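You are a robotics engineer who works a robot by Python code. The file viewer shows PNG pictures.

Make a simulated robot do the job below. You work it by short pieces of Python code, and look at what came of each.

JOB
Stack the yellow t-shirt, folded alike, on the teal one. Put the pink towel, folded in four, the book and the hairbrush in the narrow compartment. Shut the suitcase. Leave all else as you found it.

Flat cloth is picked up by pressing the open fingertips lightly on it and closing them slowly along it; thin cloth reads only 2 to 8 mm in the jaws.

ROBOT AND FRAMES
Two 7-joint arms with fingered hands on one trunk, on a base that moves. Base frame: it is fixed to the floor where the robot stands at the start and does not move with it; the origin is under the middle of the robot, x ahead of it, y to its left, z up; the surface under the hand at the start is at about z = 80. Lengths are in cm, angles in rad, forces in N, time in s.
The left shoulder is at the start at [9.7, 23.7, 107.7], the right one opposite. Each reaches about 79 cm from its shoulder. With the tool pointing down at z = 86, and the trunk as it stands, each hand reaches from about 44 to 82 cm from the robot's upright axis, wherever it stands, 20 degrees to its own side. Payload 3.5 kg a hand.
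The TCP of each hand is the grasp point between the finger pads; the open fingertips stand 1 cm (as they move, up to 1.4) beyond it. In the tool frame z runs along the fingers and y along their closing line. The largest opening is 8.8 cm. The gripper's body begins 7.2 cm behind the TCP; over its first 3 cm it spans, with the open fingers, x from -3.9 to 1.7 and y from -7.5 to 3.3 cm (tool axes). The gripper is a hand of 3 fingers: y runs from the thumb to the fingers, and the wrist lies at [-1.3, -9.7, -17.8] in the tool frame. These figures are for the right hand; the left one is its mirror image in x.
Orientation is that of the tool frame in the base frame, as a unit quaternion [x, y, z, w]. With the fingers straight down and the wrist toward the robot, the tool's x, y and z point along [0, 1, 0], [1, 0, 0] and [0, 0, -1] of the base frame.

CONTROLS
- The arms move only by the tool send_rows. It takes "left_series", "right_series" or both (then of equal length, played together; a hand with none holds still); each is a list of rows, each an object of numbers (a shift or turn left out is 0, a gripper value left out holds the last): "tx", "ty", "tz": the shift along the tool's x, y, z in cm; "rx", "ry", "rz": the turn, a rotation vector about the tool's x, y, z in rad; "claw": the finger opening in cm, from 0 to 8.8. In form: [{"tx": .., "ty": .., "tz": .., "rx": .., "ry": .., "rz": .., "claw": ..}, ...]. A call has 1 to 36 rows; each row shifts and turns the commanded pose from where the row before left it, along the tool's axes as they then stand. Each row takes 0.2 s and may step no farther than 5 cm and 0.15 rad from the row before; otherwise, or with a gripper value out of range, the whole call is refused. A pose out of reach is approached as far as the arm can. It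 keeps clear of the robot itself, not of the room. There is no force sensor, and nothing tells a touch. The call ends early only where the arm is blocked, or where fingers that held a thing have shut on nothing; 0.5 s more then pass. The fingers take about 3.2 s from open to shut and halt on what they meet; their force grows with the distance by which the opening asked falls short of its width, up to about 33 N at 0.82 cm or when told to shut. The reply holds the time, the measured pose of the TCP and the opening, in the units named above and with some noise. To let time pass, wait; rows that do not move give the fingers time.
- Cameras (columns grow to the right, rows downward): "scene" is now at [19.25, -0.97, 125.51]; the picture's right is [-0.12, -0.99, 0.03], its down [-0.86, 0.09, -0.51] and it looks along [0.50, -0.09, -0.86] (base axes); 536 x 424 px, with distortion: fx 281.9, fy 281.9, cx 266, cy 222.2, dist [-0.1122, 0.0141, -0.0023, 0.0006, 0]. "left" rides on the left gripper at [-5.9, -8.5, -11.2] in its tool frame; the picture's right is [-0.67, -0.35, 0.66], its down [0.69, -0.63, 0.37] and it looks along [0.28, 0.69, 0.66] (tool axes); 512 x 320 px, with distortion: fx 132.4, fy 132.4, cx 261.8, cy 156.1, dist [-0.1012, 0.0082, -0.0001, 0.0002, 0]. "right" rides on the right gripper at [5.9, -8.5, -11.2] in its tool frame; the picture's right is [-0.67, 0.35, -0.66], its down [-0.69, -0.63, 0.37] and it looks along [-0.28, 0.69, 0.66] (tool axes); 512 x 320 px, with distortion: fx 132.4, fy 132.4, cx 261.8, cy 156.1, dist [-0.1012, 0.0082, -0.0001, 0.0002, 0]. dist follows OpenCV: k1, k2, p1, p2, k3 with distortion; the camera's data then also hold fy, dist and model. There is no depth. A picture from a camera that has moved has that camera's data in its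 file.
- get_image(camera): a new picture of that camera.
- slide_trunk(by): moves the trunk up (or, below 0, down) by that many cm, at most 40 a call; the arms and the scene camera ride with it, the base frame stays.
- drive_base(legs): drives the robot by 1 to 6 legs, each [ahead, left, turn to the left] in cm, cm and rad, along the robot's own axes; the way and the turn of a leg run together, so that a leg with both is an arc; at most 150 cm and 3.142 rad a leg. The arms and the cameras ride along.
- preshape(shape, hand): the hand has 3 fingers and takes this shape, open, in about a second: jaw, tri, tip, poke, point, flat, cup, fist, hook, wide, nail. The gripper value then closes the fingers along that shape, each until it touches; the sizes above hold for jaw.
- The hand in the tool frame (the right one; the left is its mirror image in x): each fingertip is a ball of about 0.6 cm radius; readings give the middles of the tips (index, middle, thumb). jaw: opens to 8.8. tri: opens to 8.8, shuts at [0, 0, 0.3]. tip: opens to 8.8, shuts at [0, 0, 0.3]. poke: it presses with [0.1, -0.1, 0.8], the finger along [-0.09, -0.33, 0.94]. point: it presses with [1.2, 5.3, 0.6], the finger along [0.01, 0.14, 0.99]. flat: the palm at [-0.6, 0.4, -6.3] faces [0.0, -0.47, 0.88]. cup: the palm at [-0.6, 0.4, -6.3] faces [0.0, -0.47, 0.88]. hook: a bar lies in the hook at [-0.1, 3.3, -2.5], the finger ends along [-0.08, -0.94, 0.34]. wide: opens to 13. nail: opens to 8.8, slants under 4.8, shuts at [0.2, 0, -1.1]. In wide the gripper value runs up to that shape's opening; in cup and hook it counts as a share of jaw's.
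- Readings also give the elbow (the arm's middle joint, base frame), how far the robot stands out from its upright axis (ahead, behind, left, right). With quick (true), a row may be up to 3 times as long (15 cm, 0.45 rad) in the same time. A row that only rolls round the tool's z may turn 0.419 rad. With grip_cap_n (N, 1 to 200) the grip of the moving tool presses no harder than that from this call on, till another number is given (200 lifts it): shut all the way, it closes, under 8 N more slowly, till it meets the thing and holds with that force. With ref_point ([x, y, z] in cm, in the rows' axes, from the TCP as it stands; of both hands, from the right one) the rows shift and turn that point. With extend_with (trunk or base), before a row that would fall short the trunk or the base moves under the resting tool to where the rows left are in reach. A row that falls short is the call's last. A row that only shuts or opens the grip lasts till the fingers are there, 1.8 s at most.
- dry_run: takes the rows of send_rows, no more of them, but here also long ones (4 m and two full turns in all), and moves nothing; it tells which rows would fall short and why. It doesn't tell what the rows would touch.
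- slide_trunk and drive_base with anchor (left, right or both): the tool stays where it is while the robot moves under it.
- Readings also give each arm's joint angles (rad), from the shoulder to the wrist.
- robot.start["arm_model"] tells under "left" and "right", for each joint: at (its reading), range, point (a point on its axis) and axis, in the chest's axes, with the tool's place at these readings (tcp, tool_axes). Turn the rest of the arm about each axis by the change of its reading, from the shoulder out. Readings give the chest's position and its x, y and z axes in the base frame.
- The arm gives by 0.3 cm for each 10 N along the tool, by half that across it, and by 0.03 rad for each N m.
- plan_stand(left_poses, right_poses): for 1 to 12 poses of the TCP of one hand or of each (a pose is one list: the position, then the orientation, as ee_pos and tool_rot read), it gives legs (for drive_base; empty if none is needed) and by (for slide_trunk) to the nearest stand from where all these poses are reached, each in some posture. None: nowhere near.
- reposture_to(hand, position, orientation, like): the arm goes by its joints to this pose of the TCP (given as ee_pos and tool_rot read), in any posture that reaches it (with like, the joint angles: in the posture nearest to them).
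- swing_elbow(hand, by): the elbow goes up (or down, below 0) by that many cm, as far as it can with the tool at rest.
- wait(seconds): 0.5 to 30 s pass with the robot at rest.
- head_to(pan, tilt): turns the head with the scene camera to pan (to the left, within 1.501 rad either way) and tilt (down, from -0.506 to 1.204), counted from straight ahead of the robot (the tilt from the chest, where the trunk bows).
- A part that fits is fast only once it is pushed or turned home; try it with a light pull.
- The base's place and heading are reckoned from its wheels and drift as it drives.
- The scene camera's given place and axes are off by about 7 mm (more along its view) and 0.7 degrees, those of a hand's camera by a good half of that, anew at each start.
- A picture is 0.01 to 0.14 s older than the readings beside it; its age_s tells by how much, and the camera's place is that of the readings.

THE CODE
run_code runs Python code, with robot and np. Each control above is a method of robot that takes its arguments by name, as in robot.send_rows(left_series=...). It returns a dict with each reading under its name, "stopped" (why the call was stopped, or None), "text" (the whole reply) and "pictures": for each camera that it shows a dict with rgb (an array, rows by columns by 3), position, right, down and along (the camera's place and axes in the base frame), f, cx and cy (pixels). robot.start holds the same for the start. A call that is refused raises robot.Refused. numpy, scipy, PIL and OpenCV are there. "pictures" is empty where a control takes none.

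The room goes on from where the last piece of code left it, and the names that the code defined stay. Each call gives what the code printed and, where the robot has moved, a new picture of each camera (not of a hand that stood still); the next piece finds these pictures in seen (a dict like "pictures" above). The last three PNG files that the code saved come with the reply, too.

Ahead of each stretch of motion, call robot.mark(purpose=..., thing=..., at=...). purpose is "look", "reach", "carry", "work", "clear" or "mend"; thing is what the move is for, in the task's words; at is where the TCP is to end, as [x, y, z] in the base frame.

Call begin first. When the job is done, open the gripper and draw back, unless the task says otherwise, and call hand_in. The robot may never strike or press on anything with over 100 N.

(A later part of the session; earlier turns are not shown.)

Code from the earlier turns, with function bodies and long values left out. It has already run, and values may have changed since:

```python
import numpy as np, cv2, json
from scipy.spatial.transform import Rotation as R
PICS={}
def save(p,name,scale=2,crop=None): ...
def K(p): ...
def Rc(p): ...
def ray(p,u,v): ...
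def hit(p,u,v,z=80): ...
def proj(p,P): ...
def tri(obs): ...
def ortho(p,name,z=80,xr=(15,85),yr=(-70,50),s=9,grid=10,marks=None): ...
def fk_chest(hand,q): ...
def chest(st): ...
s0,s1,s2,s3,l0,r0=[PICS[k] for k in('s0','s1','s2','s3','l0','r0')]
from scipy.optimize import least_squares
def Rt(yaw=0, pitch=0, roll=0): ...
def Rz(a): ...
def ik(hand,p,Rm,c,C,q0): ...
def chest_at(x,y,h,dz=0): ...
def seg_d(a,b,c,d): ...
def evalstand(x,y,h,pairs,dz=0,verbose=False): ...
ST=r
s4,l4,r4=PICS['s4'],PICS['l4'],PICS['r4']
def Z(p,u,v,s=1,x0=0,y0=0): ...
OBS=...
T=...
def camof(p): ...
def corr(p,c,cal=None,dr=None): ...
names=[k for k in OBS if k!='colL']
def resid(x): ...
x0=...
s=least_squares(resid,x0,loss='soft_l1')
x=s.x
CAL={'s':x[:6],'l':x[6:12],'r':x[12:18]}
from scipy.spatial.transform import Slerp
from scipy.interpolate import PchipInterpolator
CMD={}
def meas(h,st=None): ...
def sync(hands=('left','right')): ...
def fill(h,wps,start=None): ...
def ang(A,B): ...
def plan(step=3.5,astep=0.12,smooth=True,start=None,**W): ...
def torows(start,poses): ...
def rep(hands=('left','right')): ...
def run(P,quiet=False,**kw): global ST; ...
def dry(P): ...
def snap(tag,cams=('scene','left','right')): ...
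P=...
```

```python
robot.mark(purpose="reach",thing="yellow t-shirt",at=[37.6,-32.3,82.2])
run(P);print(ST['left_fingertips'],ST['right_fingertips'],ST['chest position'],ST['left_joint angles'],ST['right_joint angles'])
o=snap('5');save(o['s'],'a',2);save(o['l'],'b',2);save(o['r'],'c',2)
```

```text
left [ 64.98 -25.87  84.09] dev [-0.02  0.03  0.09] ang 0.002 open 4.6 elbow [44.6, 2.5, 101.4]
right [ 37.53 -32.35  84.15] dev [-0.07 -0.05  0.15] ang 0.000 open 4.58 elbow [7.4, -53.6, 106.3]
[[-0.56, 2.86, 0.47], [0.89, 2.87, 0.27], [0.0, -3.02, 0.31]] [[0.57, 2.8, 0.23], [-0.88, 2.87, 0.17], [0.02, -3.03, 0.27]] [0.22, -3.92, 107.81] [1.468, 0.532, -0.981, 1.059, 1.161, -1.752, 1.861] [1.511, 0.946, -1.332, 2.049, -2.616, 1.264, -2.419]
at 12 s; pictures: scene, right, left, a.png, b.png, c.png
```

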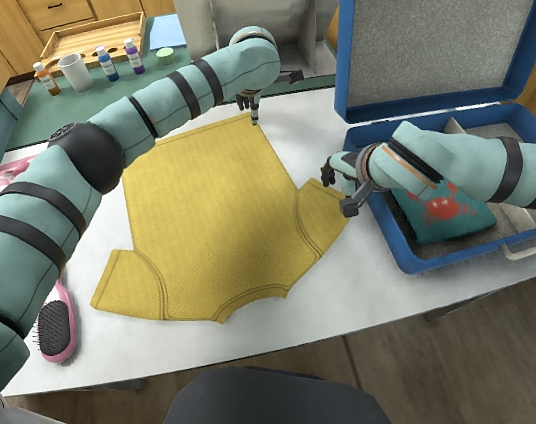

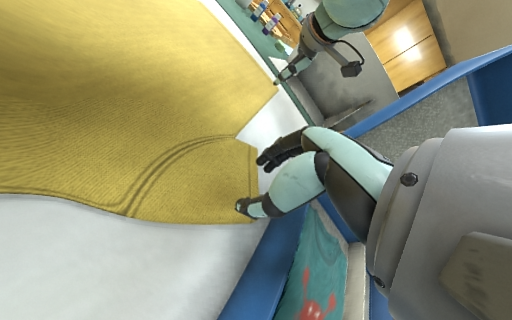

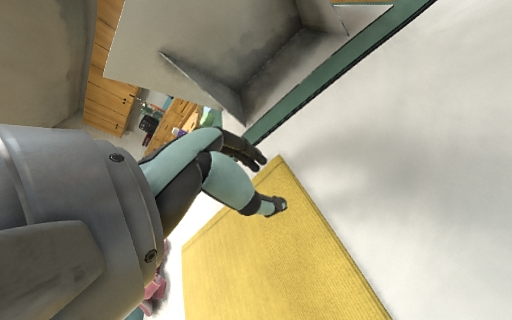

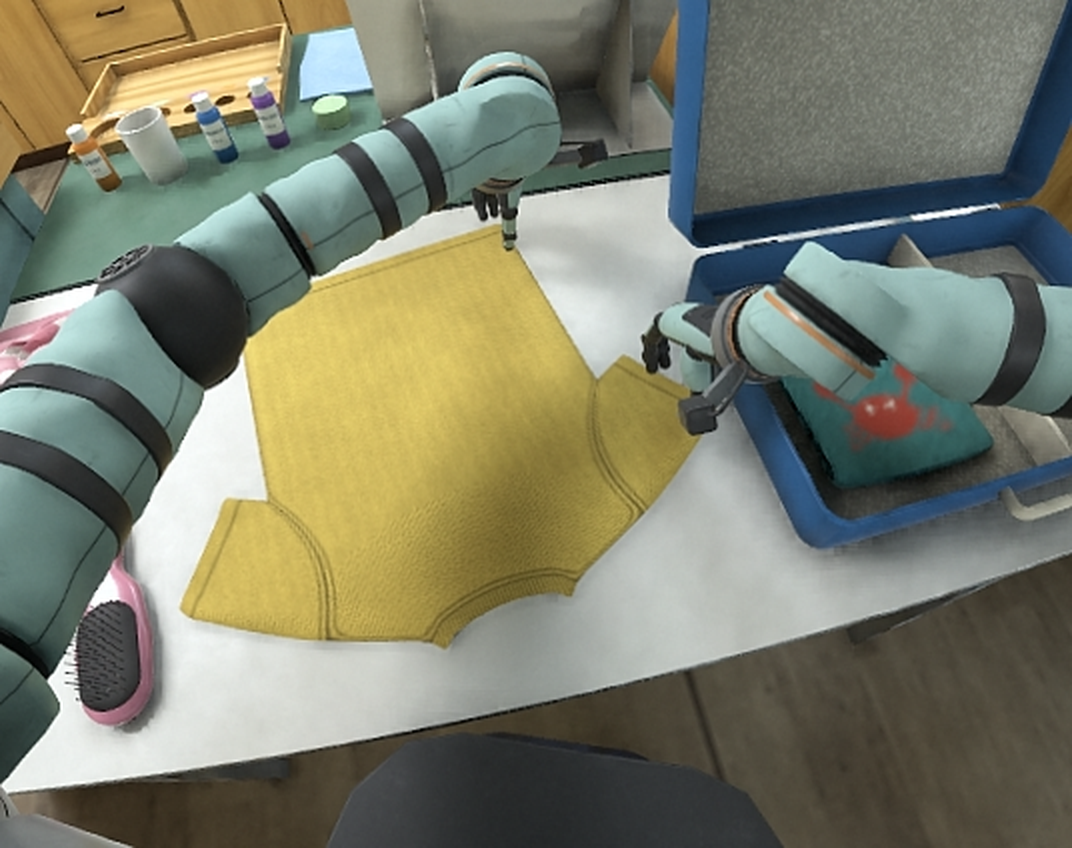

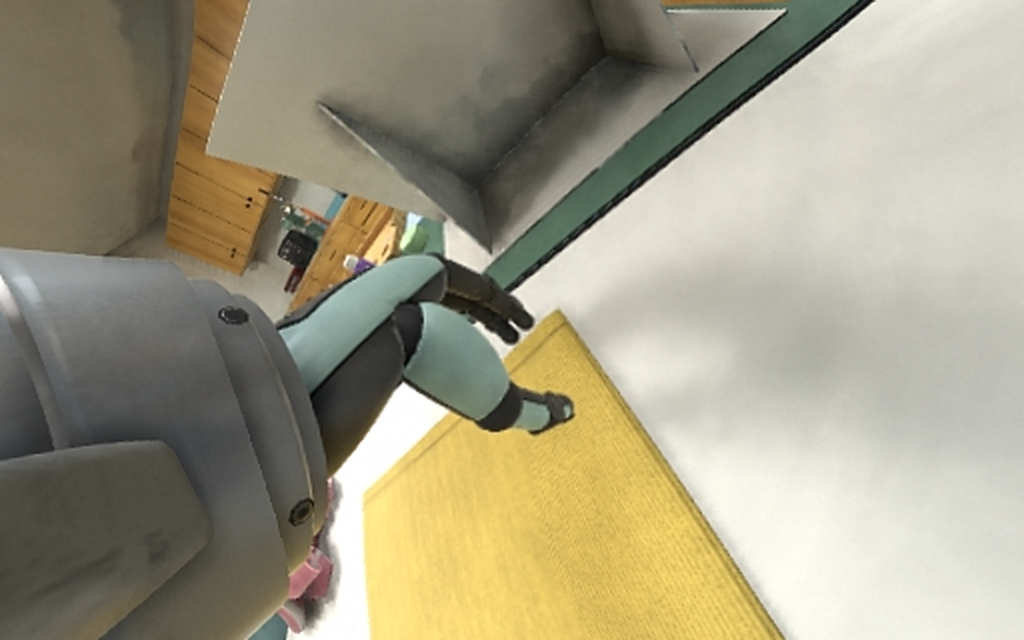

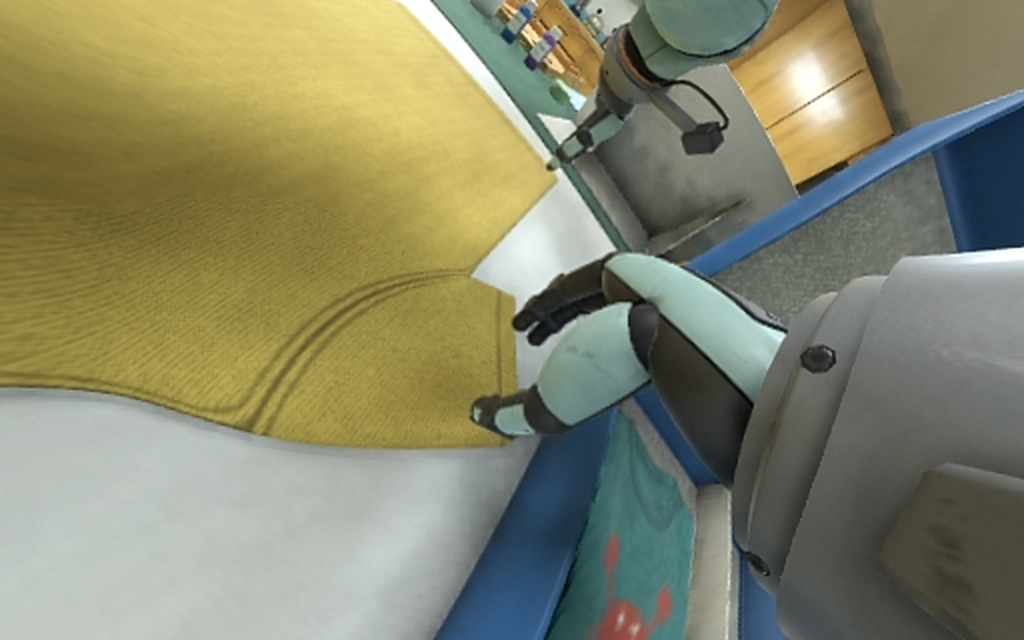

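```python
l5,r5=PICS['l5'],PICS['r5']
cs4,cl4,cr4=corr(s4,'s'),corr(l4,'l'),corr(r4,'r')
print(tri([Z(l5,560,308,2),Z(r5,556,180,2),Z(cs4,502,224,2),Z(cl4,464,438,4,190),Z(cr4,144,346,5,170)]))
print(tri([Z(r5,515,297,2),Z(cs4,623,354,2),Z(cl4,818,376,4,190),Z(cr4,121,659,5,170)]))
print(tri([Z(r5,471,275,2),Z(cs4,597,379,2),Z(cl4,838,424,4,190),Z(cr4,33,661,5,170)]))
def tipz(h):
    p,Rm=meas(h);return np.round([(p+Rm@np.array(t))[2]-.6 for t in ST[h+'_fingertips']],2)
def touch(hands,z0,zmin,dz=0.3,thr=0.15):
    act=list(hands);z=z0
    while act and z>=zmin-1e-6:
        run(plan(step=1.0,**{h:[([*CMD[h][0][:2],z],)] for h in act}),quiet=True)
        for h in list(act):
            d=meas(h)[0][2]-z;print(h,round(z,2),round(d,2),'ang %.3f'%ang(meas(h)[1],CMD[h][1]),ST[h+'_opening'],tipz(h),np.array(ST[h+'_fingertips'])[:,1:].ravel())
            if d>thr: act.remove(h)
        z-=dz
touch(['left','right'],82.3,81.0,0.4,0.2)
```

```text
(array([ 69.62527534, -27.60247844,  80.47814217]), [3.2, 1.4, 0.6, 0.8, 0.7])
(array([ 44.63107819, -31.29199898,  81.17620524]), [1.2, 0.6, 0.3, 0.6])
(array([ 43.11789746, -27.65009601,  80.90654101]), [1.0, 0.2, 0.4, 0.5])
left 82.3 0.12 ang 0.003 4.6 [81.35 81.55 81.51] [ 2.86  0.47  2.87  0.27 -3.02  0.31]
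right 82.3 0.13 ang 0.000 4.58 [81.6  81.66 81.56] [ 2.8   0.23  2.87  0.17 -3.03  0.27]
left 81.9 0.11 ang 0.000 4.6 [80.94 81.14 81.1 ] [ 2.86  0.47  2.87  0.27 -3.02  0.31]
right 81.9 0.16 ang 0.000 4.58 [81.23 81.29 81.19] [ 2.8   0.23  2.87  0.17 -3.03  0.27]
left 81.5 0.1 ang 0.000 4.6 [80.53 80.73 80.69] [ 2.86  0.47  2.87  0.27 -3.02  0.31]
right 81.5 0.14 ang 0.000 4.58 [80.81 80.87 80.77] [ 2.8   0.23  2.87  0.17 -3.03  0.27]
left 81.1 0.19 ang 0.003 4.6 [80.22 80.42 80.38] [ 2.86  0.47  2.87  0.27 -3.02  0.31]
right 81.1 0.19 ang 0.000 4.58 [80.46 80.52 80.42] [ 2.8   0.23  2.87  0.17 -3.03  0.27]
at 15 s; pictures: scene, right, left
```

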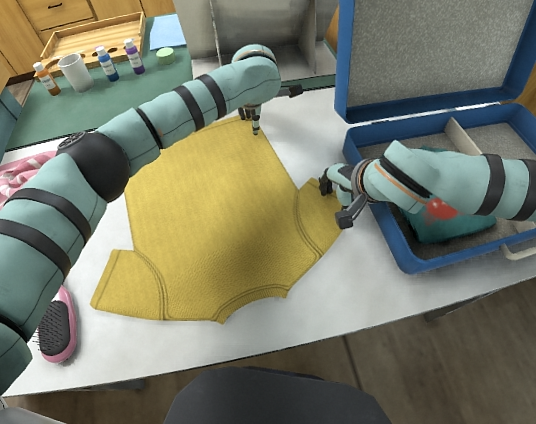

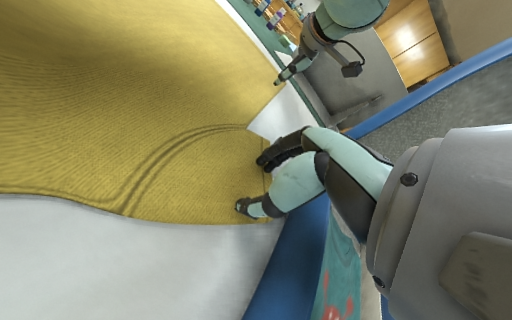

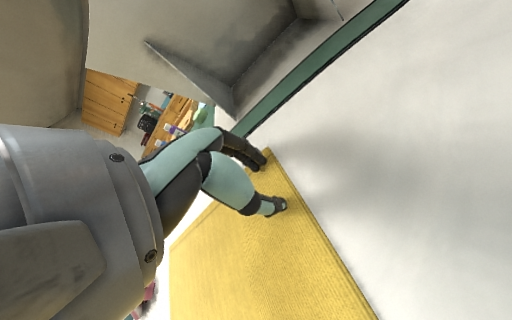

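```python
touch(['left','right'],80.8,80.8,0.3,0.25)
o=snap('6',('left','right'));save(o['l'],'b',5,(190,110,360,260));save(o['r'],'c',5,(170,100,340,250))
```

```text
left 80.8 0.37 ang 0.004 4.61 [80.11 80.31 80.25] [ 2.86  0.47  2.87  0.27 -3.02  0.31]
right 80.8 0.34 ang 0.004 4.58 [80.32 80.38 80.26] [ 2.8   0.23  2.87  0.17 -3.03  0.27]
at 16 s; pictures: scene, b.png, c.png
```

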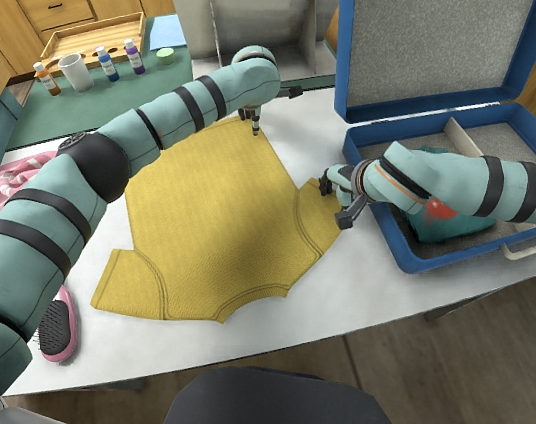

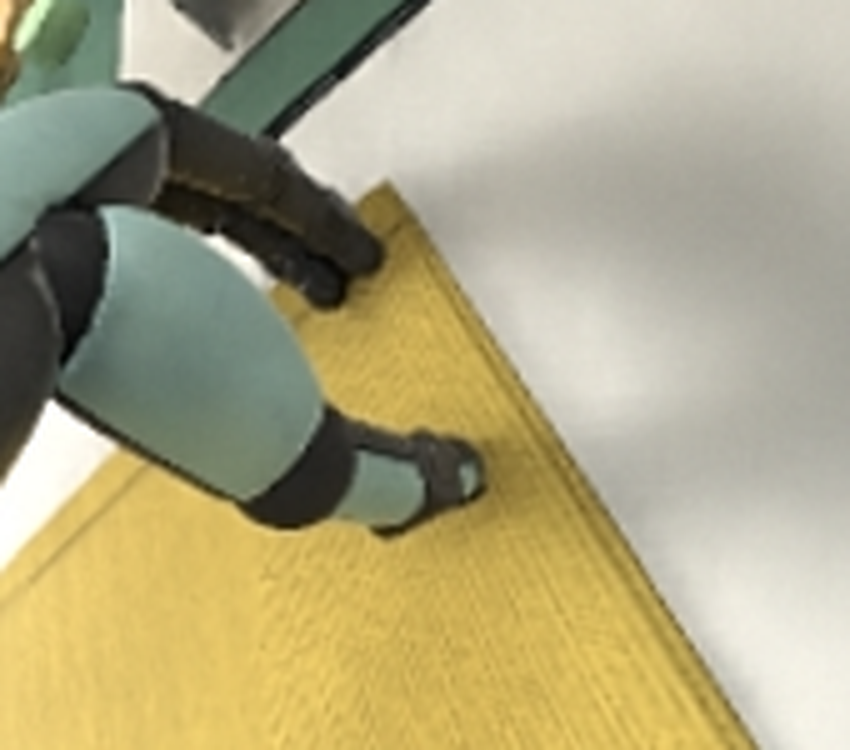

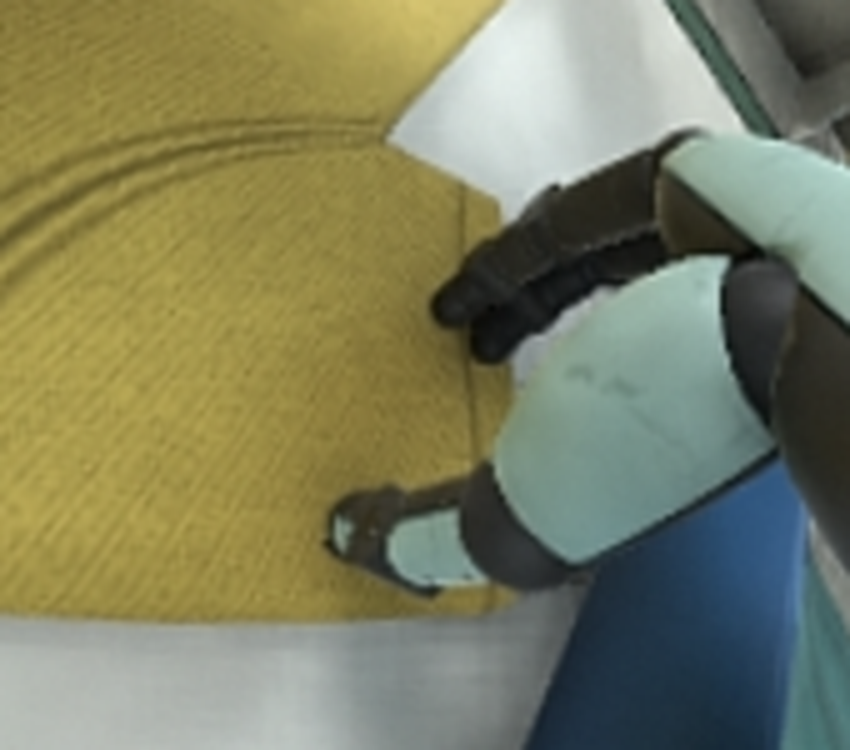

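```python
def claws(step=0.5,**C):
    n=max(1,int(max(abs(c-CMD[h][2]) for h,c in C.items())/step))
    return {h:[(CMD[h][0],CMD[h][1],float(v)) for v in np.linspace(CMD[h][2],c,n+1)[1:]] for h,c in C.items()}
run(claws(left=0,right=0));print(ST['left_fingertips'],ST['right_fingertips'],ST['clock'])
o=snap('7',('left','right'));save(o['l'],'b',5,(190,110,360,260));save(o['r'],'c',5,(170,100,340,250))
```

```text
left [ 64.88 -25.91  81.08] dev [-0.12 -0.01  0.28] ang 0.002 open 0.58 elbow [44.2, 2.3, 100.0]
right [ 37.51 -32.38  81.1 ] dev [-0.09 -0.08  0.3 ] ang 0.003 open 0.72 elbow [7.3, -53.3, 104.0]
[[-0.42, 0.82, 0.26], [0.84, 0.68, 0.16], [-0.19, -0.21, 0.02]] [[0.49, 0.99, 0.34], [-0.89, 0.85, 0.35], [0.06, -0.39, 0.0]] 19.1
at 19 s; pictures: scene, right, left, b.png, c.png
```

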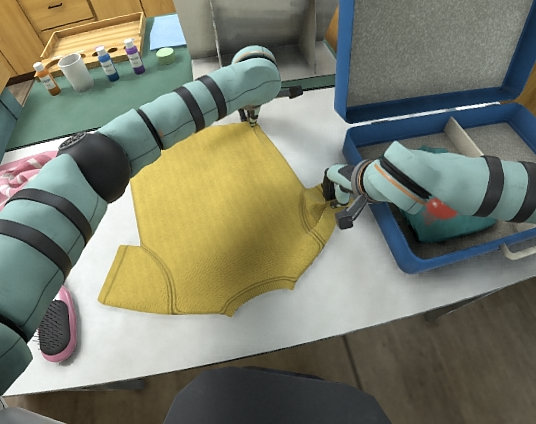

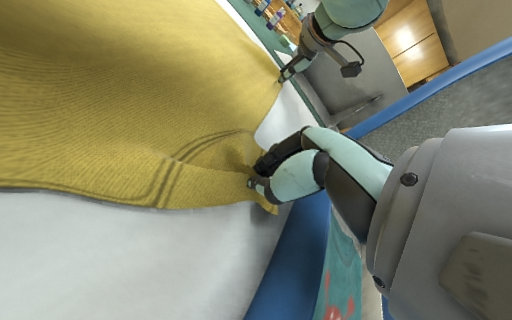

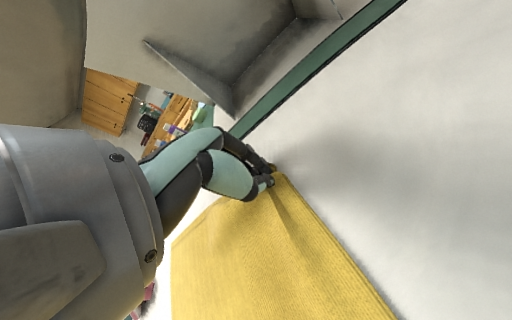

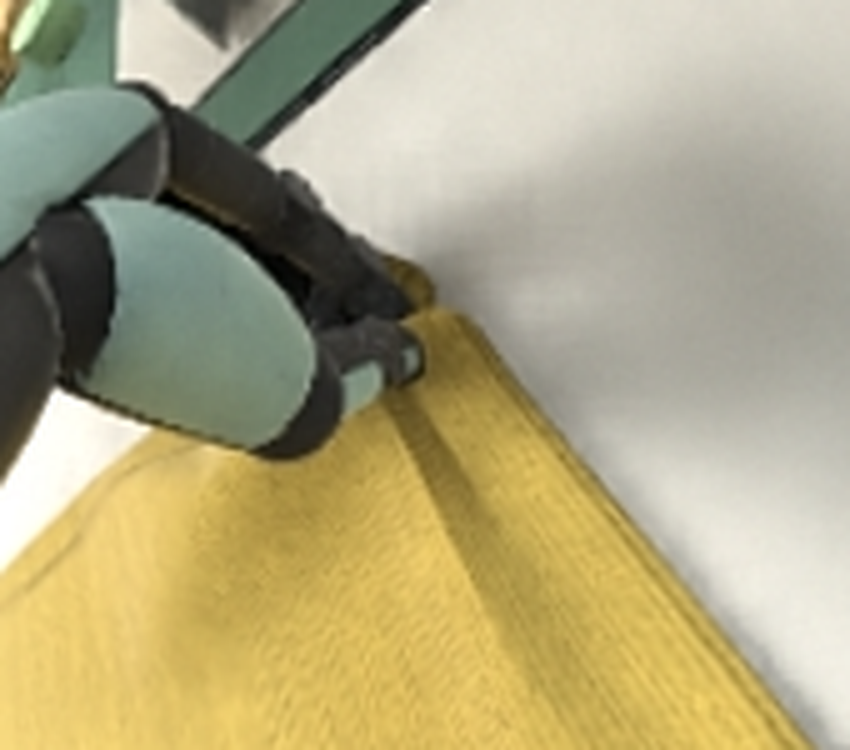

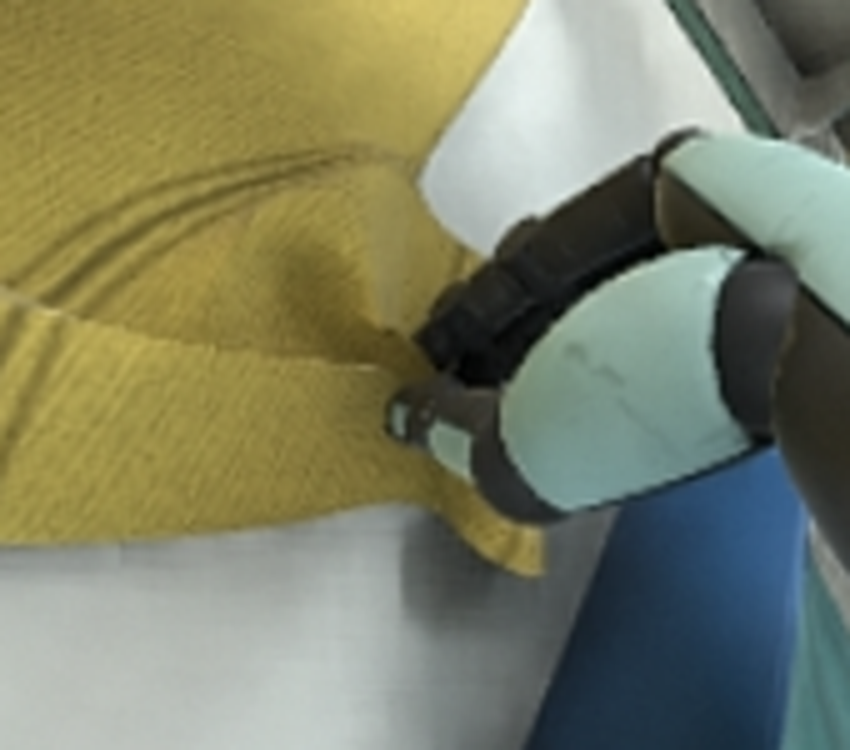

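```python
o=snap('7');ZS=80.4
ortho(o['s'],'a',z=ZS,xr=(15,80),yr=(-45,25),s=14,grid=5);ortho(cs4,'b',z=ZS,xr=(15,80),yr=(-45,25),s=14,grid=5);ortho(o['r'],'c',z=ZS,xr=(15,80),yr=(-45,25),s=14,grid=5)
```

```text
at 20 s; pictures: a.png, b.png, c.png
```

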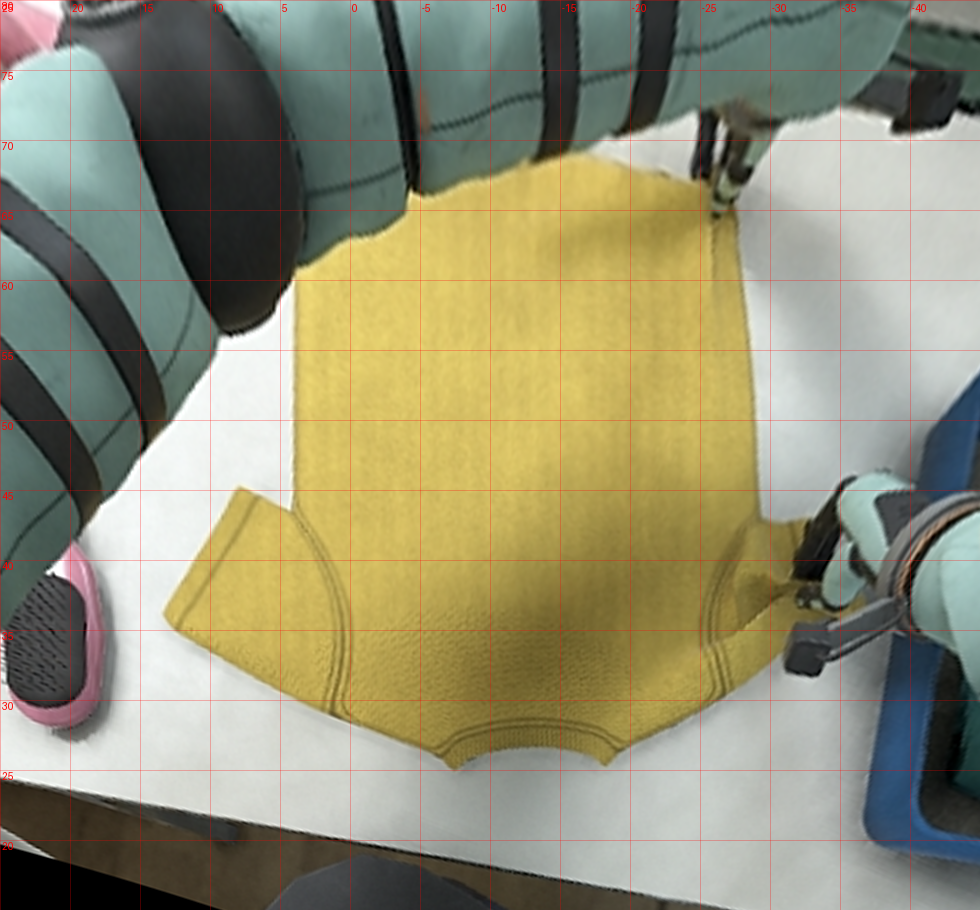

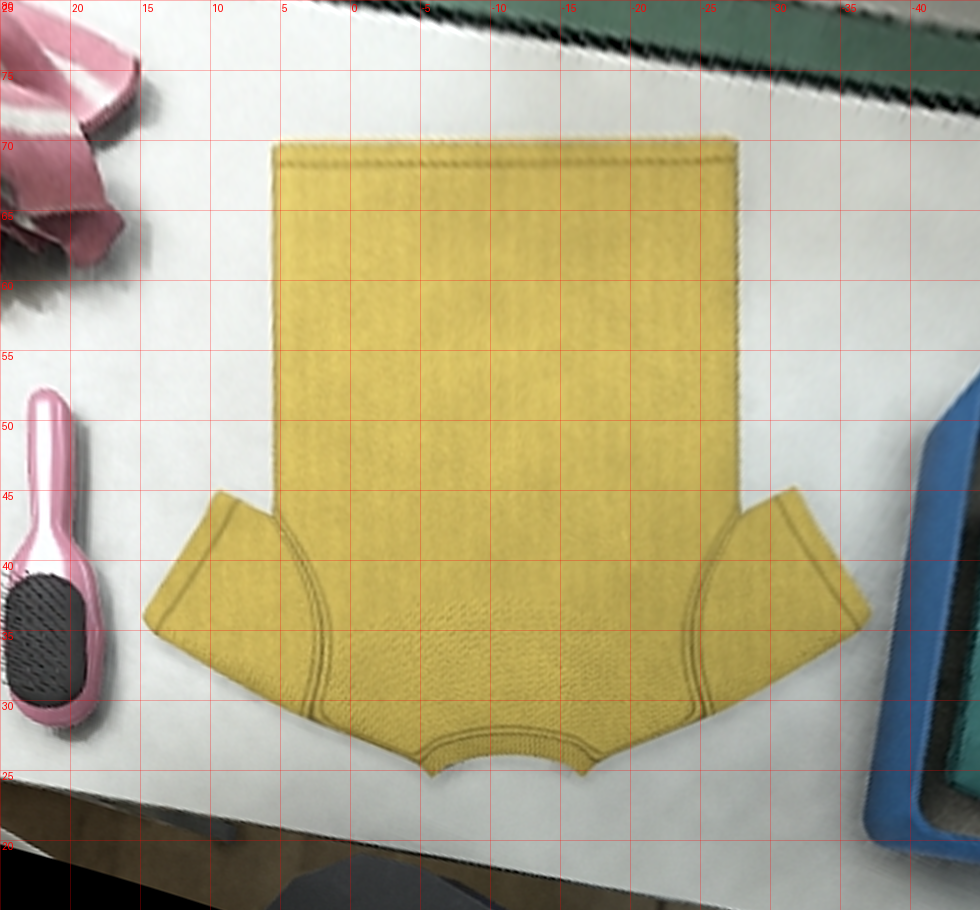

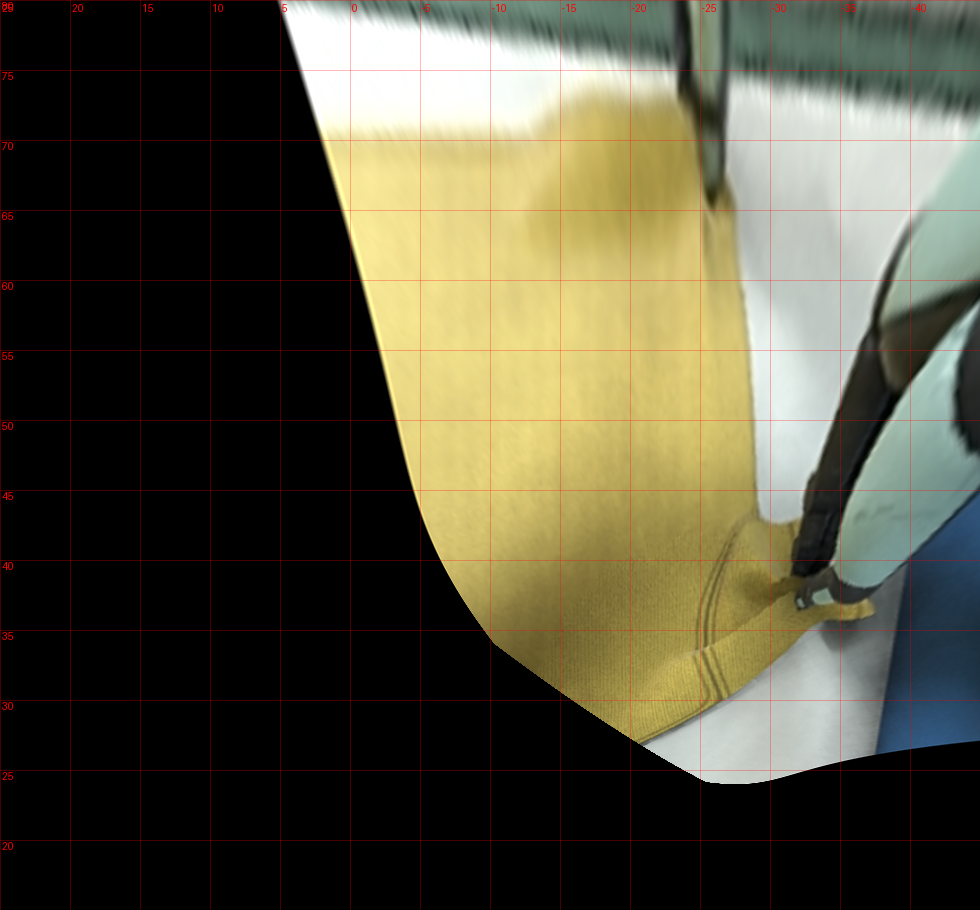

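```python
robot.mark(purpose="work",thing="yellow t-shirt",at=[38.6,-8.8,82.5])
P=plan(step=1.8,left=[([64.5,-25.3,83.4],Rt(0)),([63.9,-23.2,85.8],Rt(0,0,-5)),([63.8,-20.5,86.6],Rt(0,0,-12))],
       right=[([38,-30.7,85.5],Rt(0)),([38.5,-26,90],Rt(0,0,-5)),([38.6,-20,91.5],Rt(0,0,-12))])
run(P)
o=snap('8');save(o['s'],'a',3,(60,60,400,340));save(o['l'],'b',2);save(o['r'],'c',2)
```

```text
left [ 63.7  -20.35  86.81] dev [-0.1   0.15  0.21] ang 0.006 open 0.0 elbow [46.5, 12.3, 100.6]
right [ 38.46 -19.98  91.65] dev [-0.14  0.02  0.15] ang 0.006 open 0.58 elbow [17.8, -43.6, 115.0]
at 23 s; pictures: scene, right, left, a.png, b.png, c.png
```

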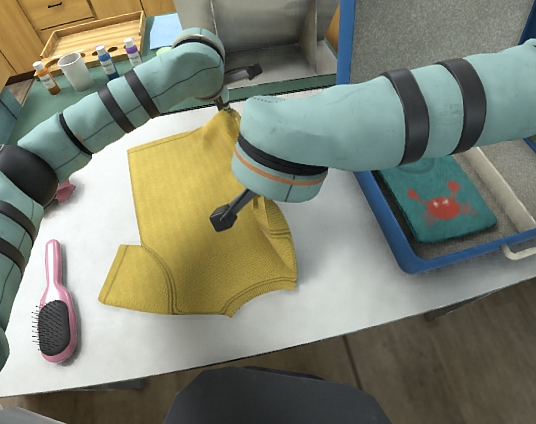

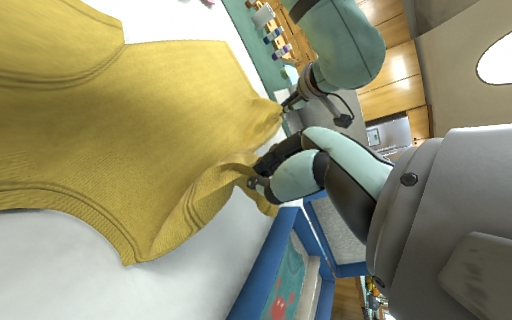

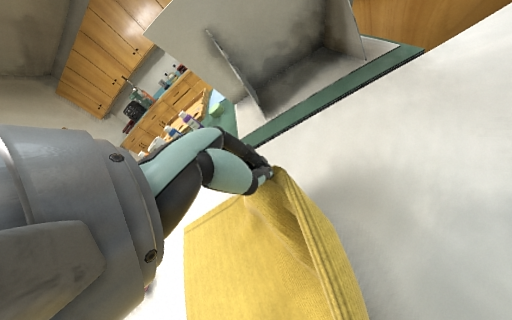

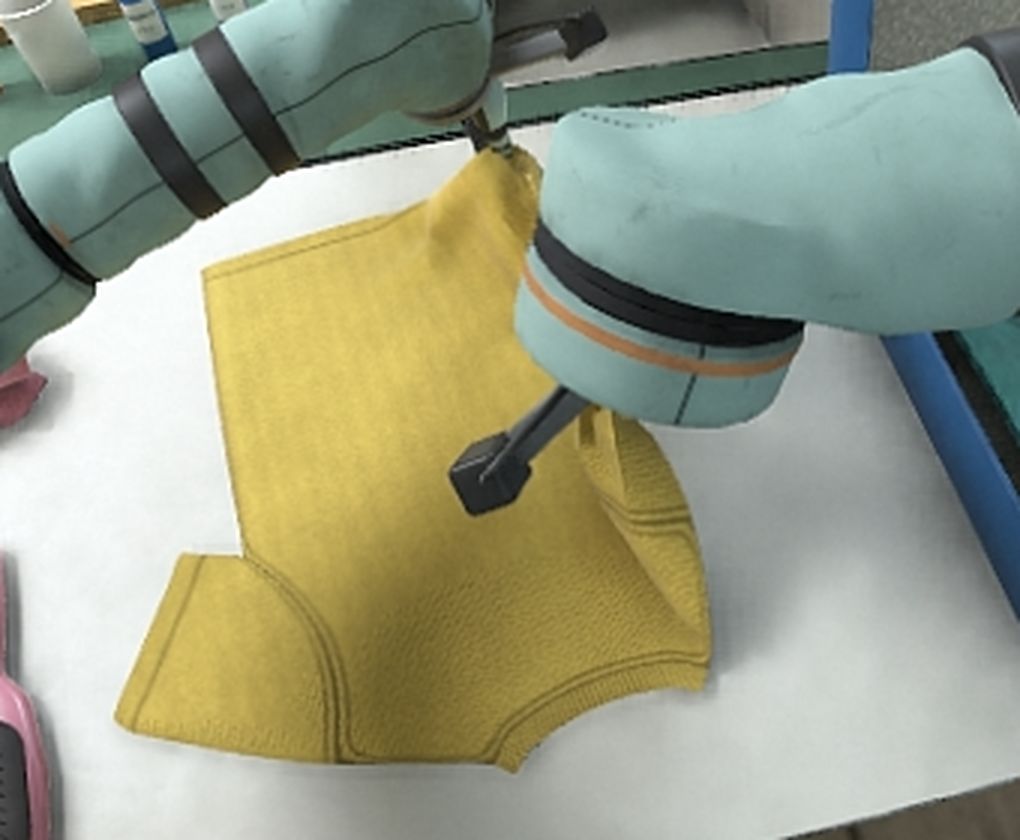

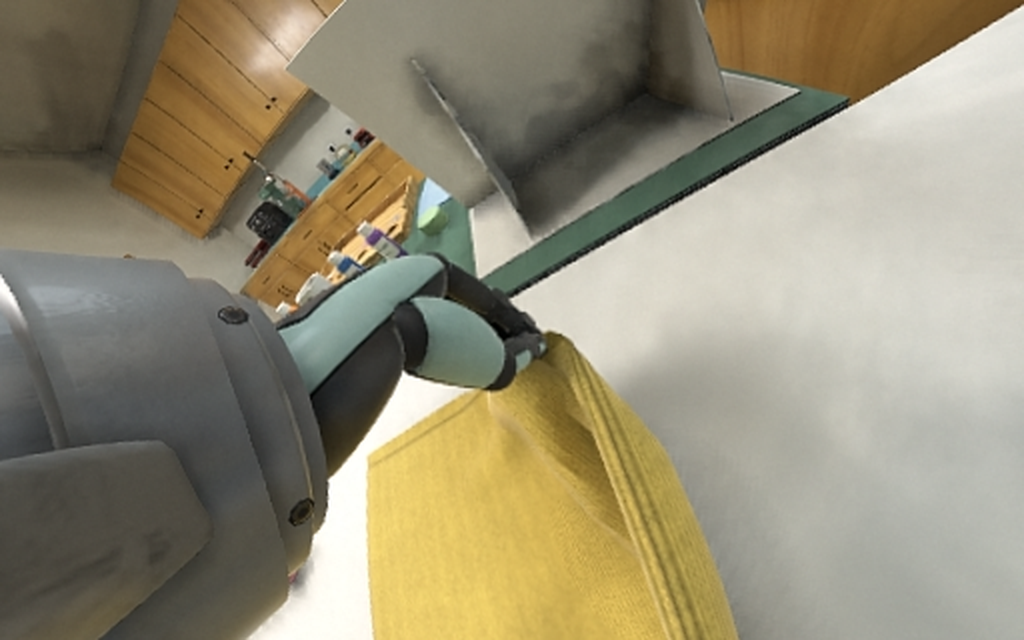

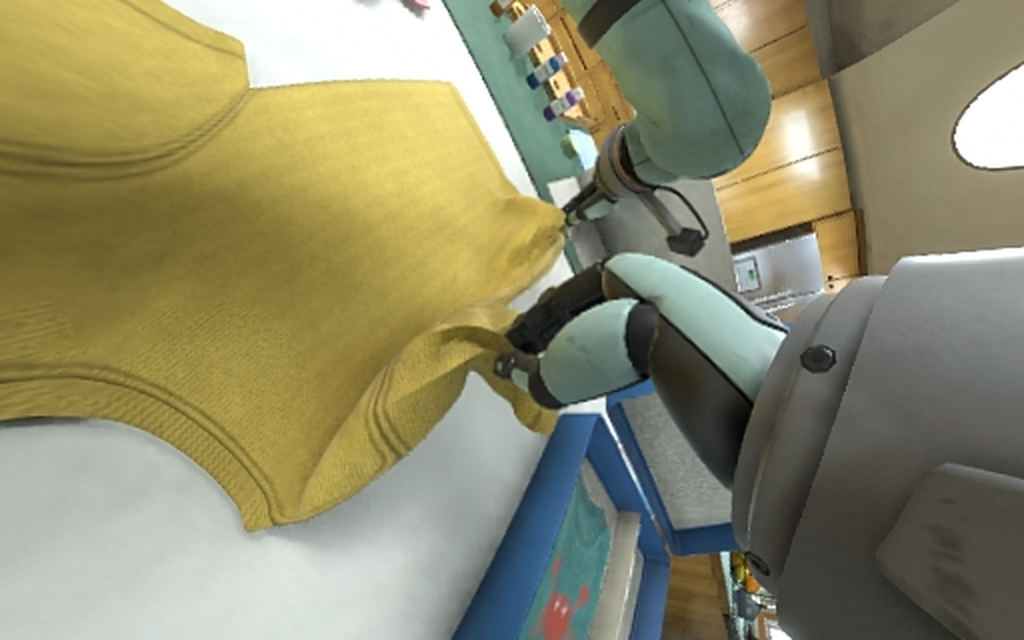

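```python
P=plan(step=1.8,left=[([63.9,-17.6,85.8],Rt(0,0,-30)),([64.0,-15.2,83.6],Rt(0,0,-40))],
       right=[([38.6,-13.5,89],Rt(0,0,-24)),([38.6,-8.8,84],Rt(0,0,-35))])
r=dry(P)
if 'every row' in r['text']:
    run(P)
    o=snap('9');save(o['s'],'a',3,(60,60,400,340));save(o['l'],'b',2);save(o['r'],'c',2)
```

```text
8 rows: right hand would fall short: row 7 (row 7: the arm would meet the robot's body; short by 1.8 cm and 0.052 rad; another posture of the arm reaches the last pose; with extend_with the robot looks for a place from which the rows are in reach)
left fingertips at the last pose, as now bent (base frame): [[65.1, -15.9, 83.7], [63.6, -14.5, 83.3], [64.5, -15.4, 84.2]]
right fingertips at the last pose, as now bent (base frame): [[39.5, -8.6, 83.6], [39.4, -9.6, 84.3], [38.1, -8.6, 84.0]]
at 23 s; pictures: scene
```

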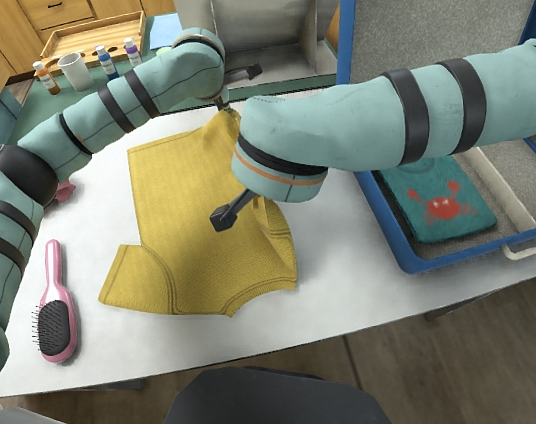

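```python
for yw,pt,rl in [(0,0,-28),(0,0,-22),(10,0,-30),(20,0,-30),(0,-15,-30),(0,-15,-35)]:
    P=plan(step=1.8,left=[([63.9,-17.6,85.8],Rt(0,0,-30)),([64.0,-15.2,83.6],Rt(0,0,-40)),([64.0,-15.2,81.8],)],
       right=[([38.6,-13.5,89],Rt(yw/2,pt/2,(rl-12)/2)),([38.6,-8.8,84],Rt(yw,pt,rl)),([38.6,-8.8,81.8],)])
    r=robot.dry_run(**{h+'_series':torows(CMD[h],P[h]) for h in P});print(yw,pt,rl,r['text'].split('\n')[0][:160])
print(r.keys())
```

```text
0 0 -28 every row is in reach
0 0 -22 every row is in reach
10 0 -30 every row is in reach
20 0 -30 every row is in reach
0 -15 -30 right hand would fall short: row 7 (row 7: the arm would meet the robot's body; short by 1.7 cm and 0.052 rad; another posture of the arm reaches the last pose;
0 -15 -35 right hand would fall short: row 6, 8 (row 6: the arm would meet the robot's body; short by 0.9 cm and 0.035 rad; another posture of the arm reaches the last po
dict_keys(['stopped', 'text', 'right hand would fall short', 'left fingertips at the last pose, as now bent (base frame)', 'right fingertips at the last pose, as now bent (base frame)', 'pictures'])
at 23 s; pictures: scene
```

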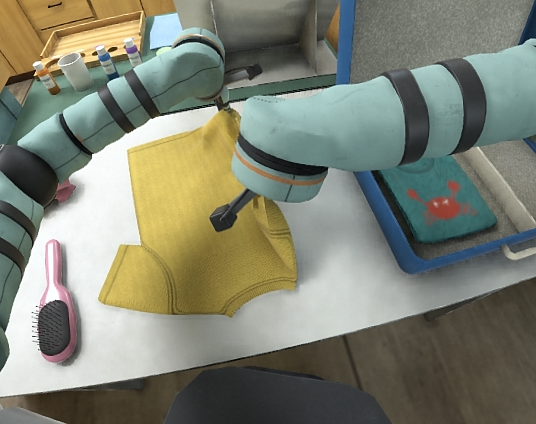

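```python
P=plan(step=1.8,left=[([63.9,-17.6,85.8],Rt(0,0,-30)),([64.0,-15.2,83.6],Rt(0,0,-40))],
       right=[([38.6,-13.5,89],Rt(0,0,-20)),([38.6,-8.8,84],Rt(0,0,-28))])
run(P)
o=snap('9');save(o['s'],'a',3,(60,60,400,340));save(o['l'],'b',2);save(o['r'],'c',2)
```

```text
left [ 63.88 -15.16  83.74] dev [-0.12  0.04  0.14] ang 0.006 open 0.0 elbow [43.0, 23.9, 95.9]
right [38.49 -8.8  84.12] dev [-0.11  0.    0.12] ang 0.005 open 0.58 elbow [23.4, -27.7, 111.4]
at 26 s; pictures: scene, right, left, a.png, b.png, c.png
```

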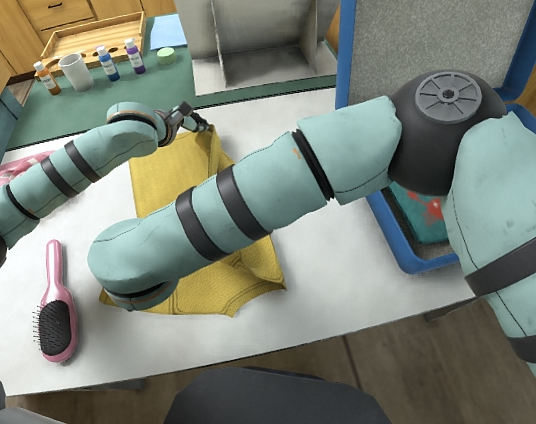

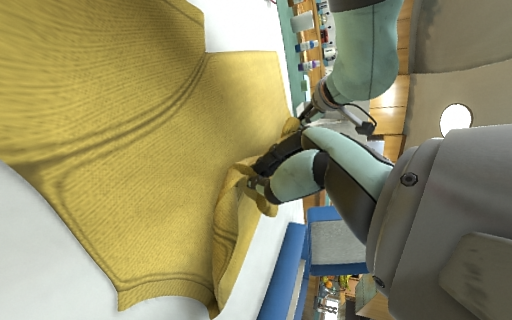

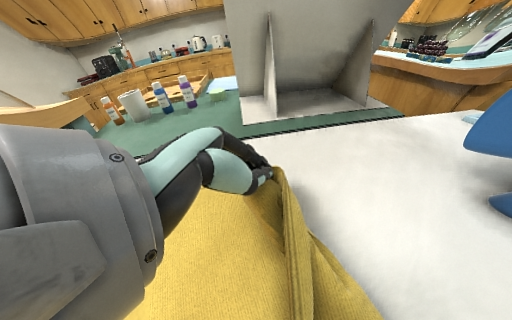

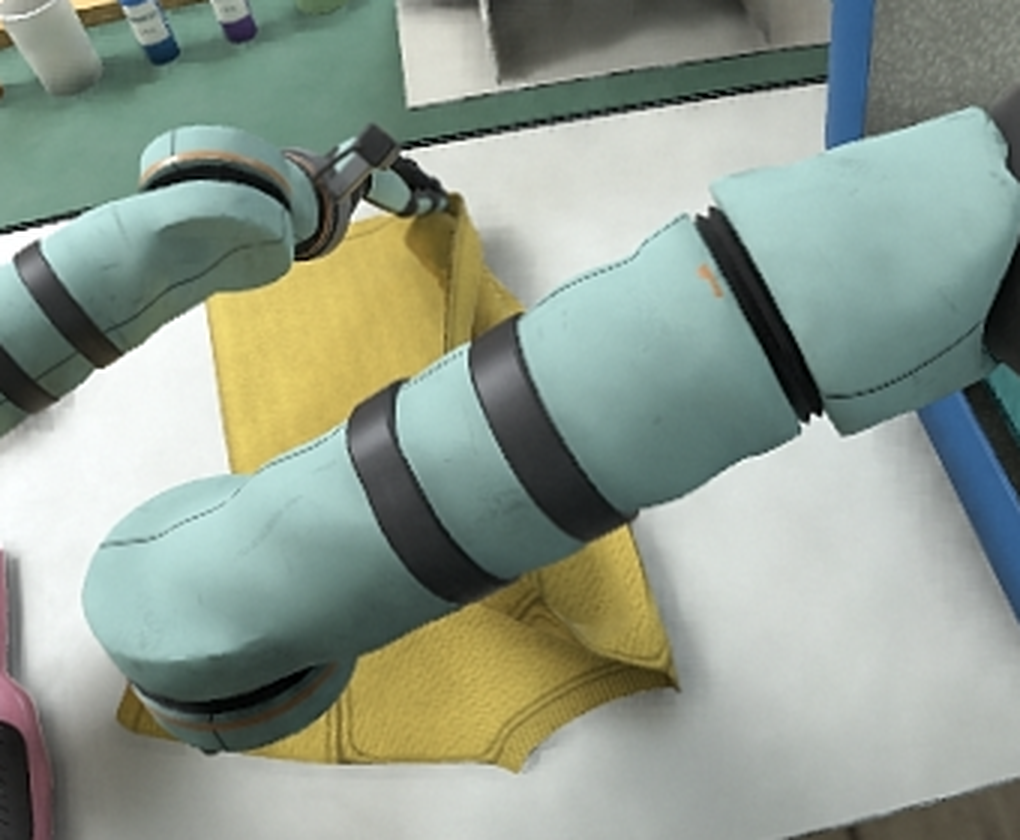

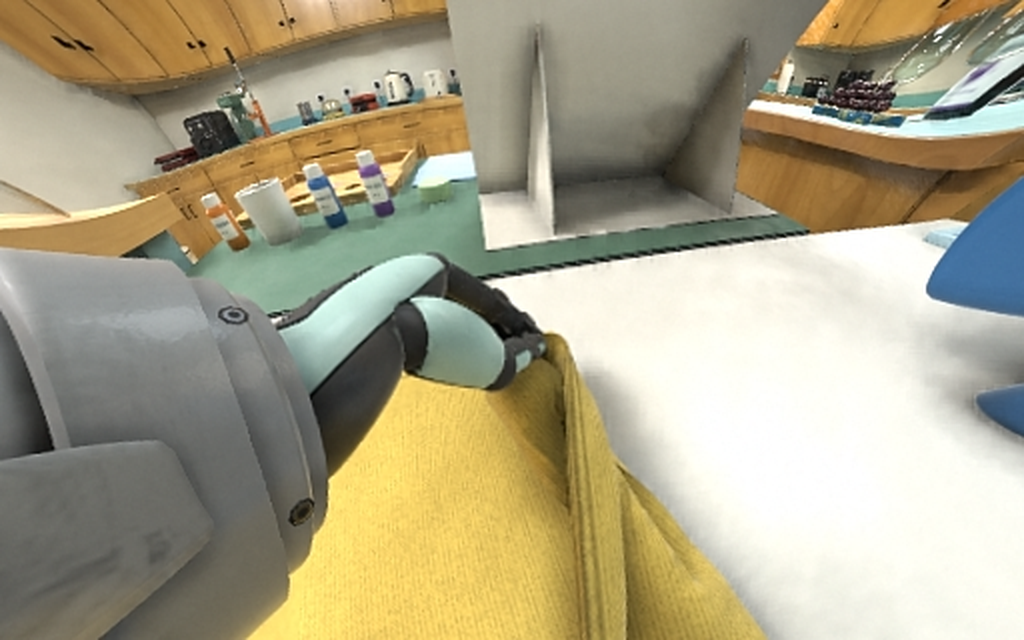

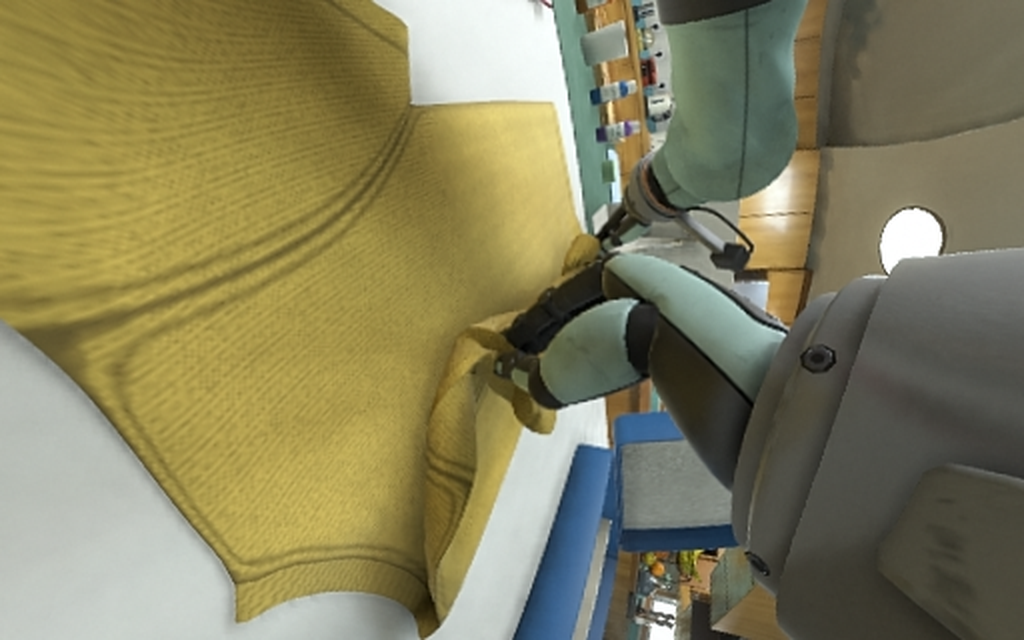

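```python
ortho(o['s'],'a',z=81,xr=(15,80),yr=(-45,25),s=14,grid=5);ortho(o['l'],'b',z=81,xr=(45,80),yr=(-30,5),s=25,grid=5);save(o['l'],'c',10,(440,90,512,150))
print(hit(o['l'],470,124,80))
```

```text
[ 58.80427823 -77.62791542  80.        ]
at 26 s; pictures: a.png, b.png, c.png
```

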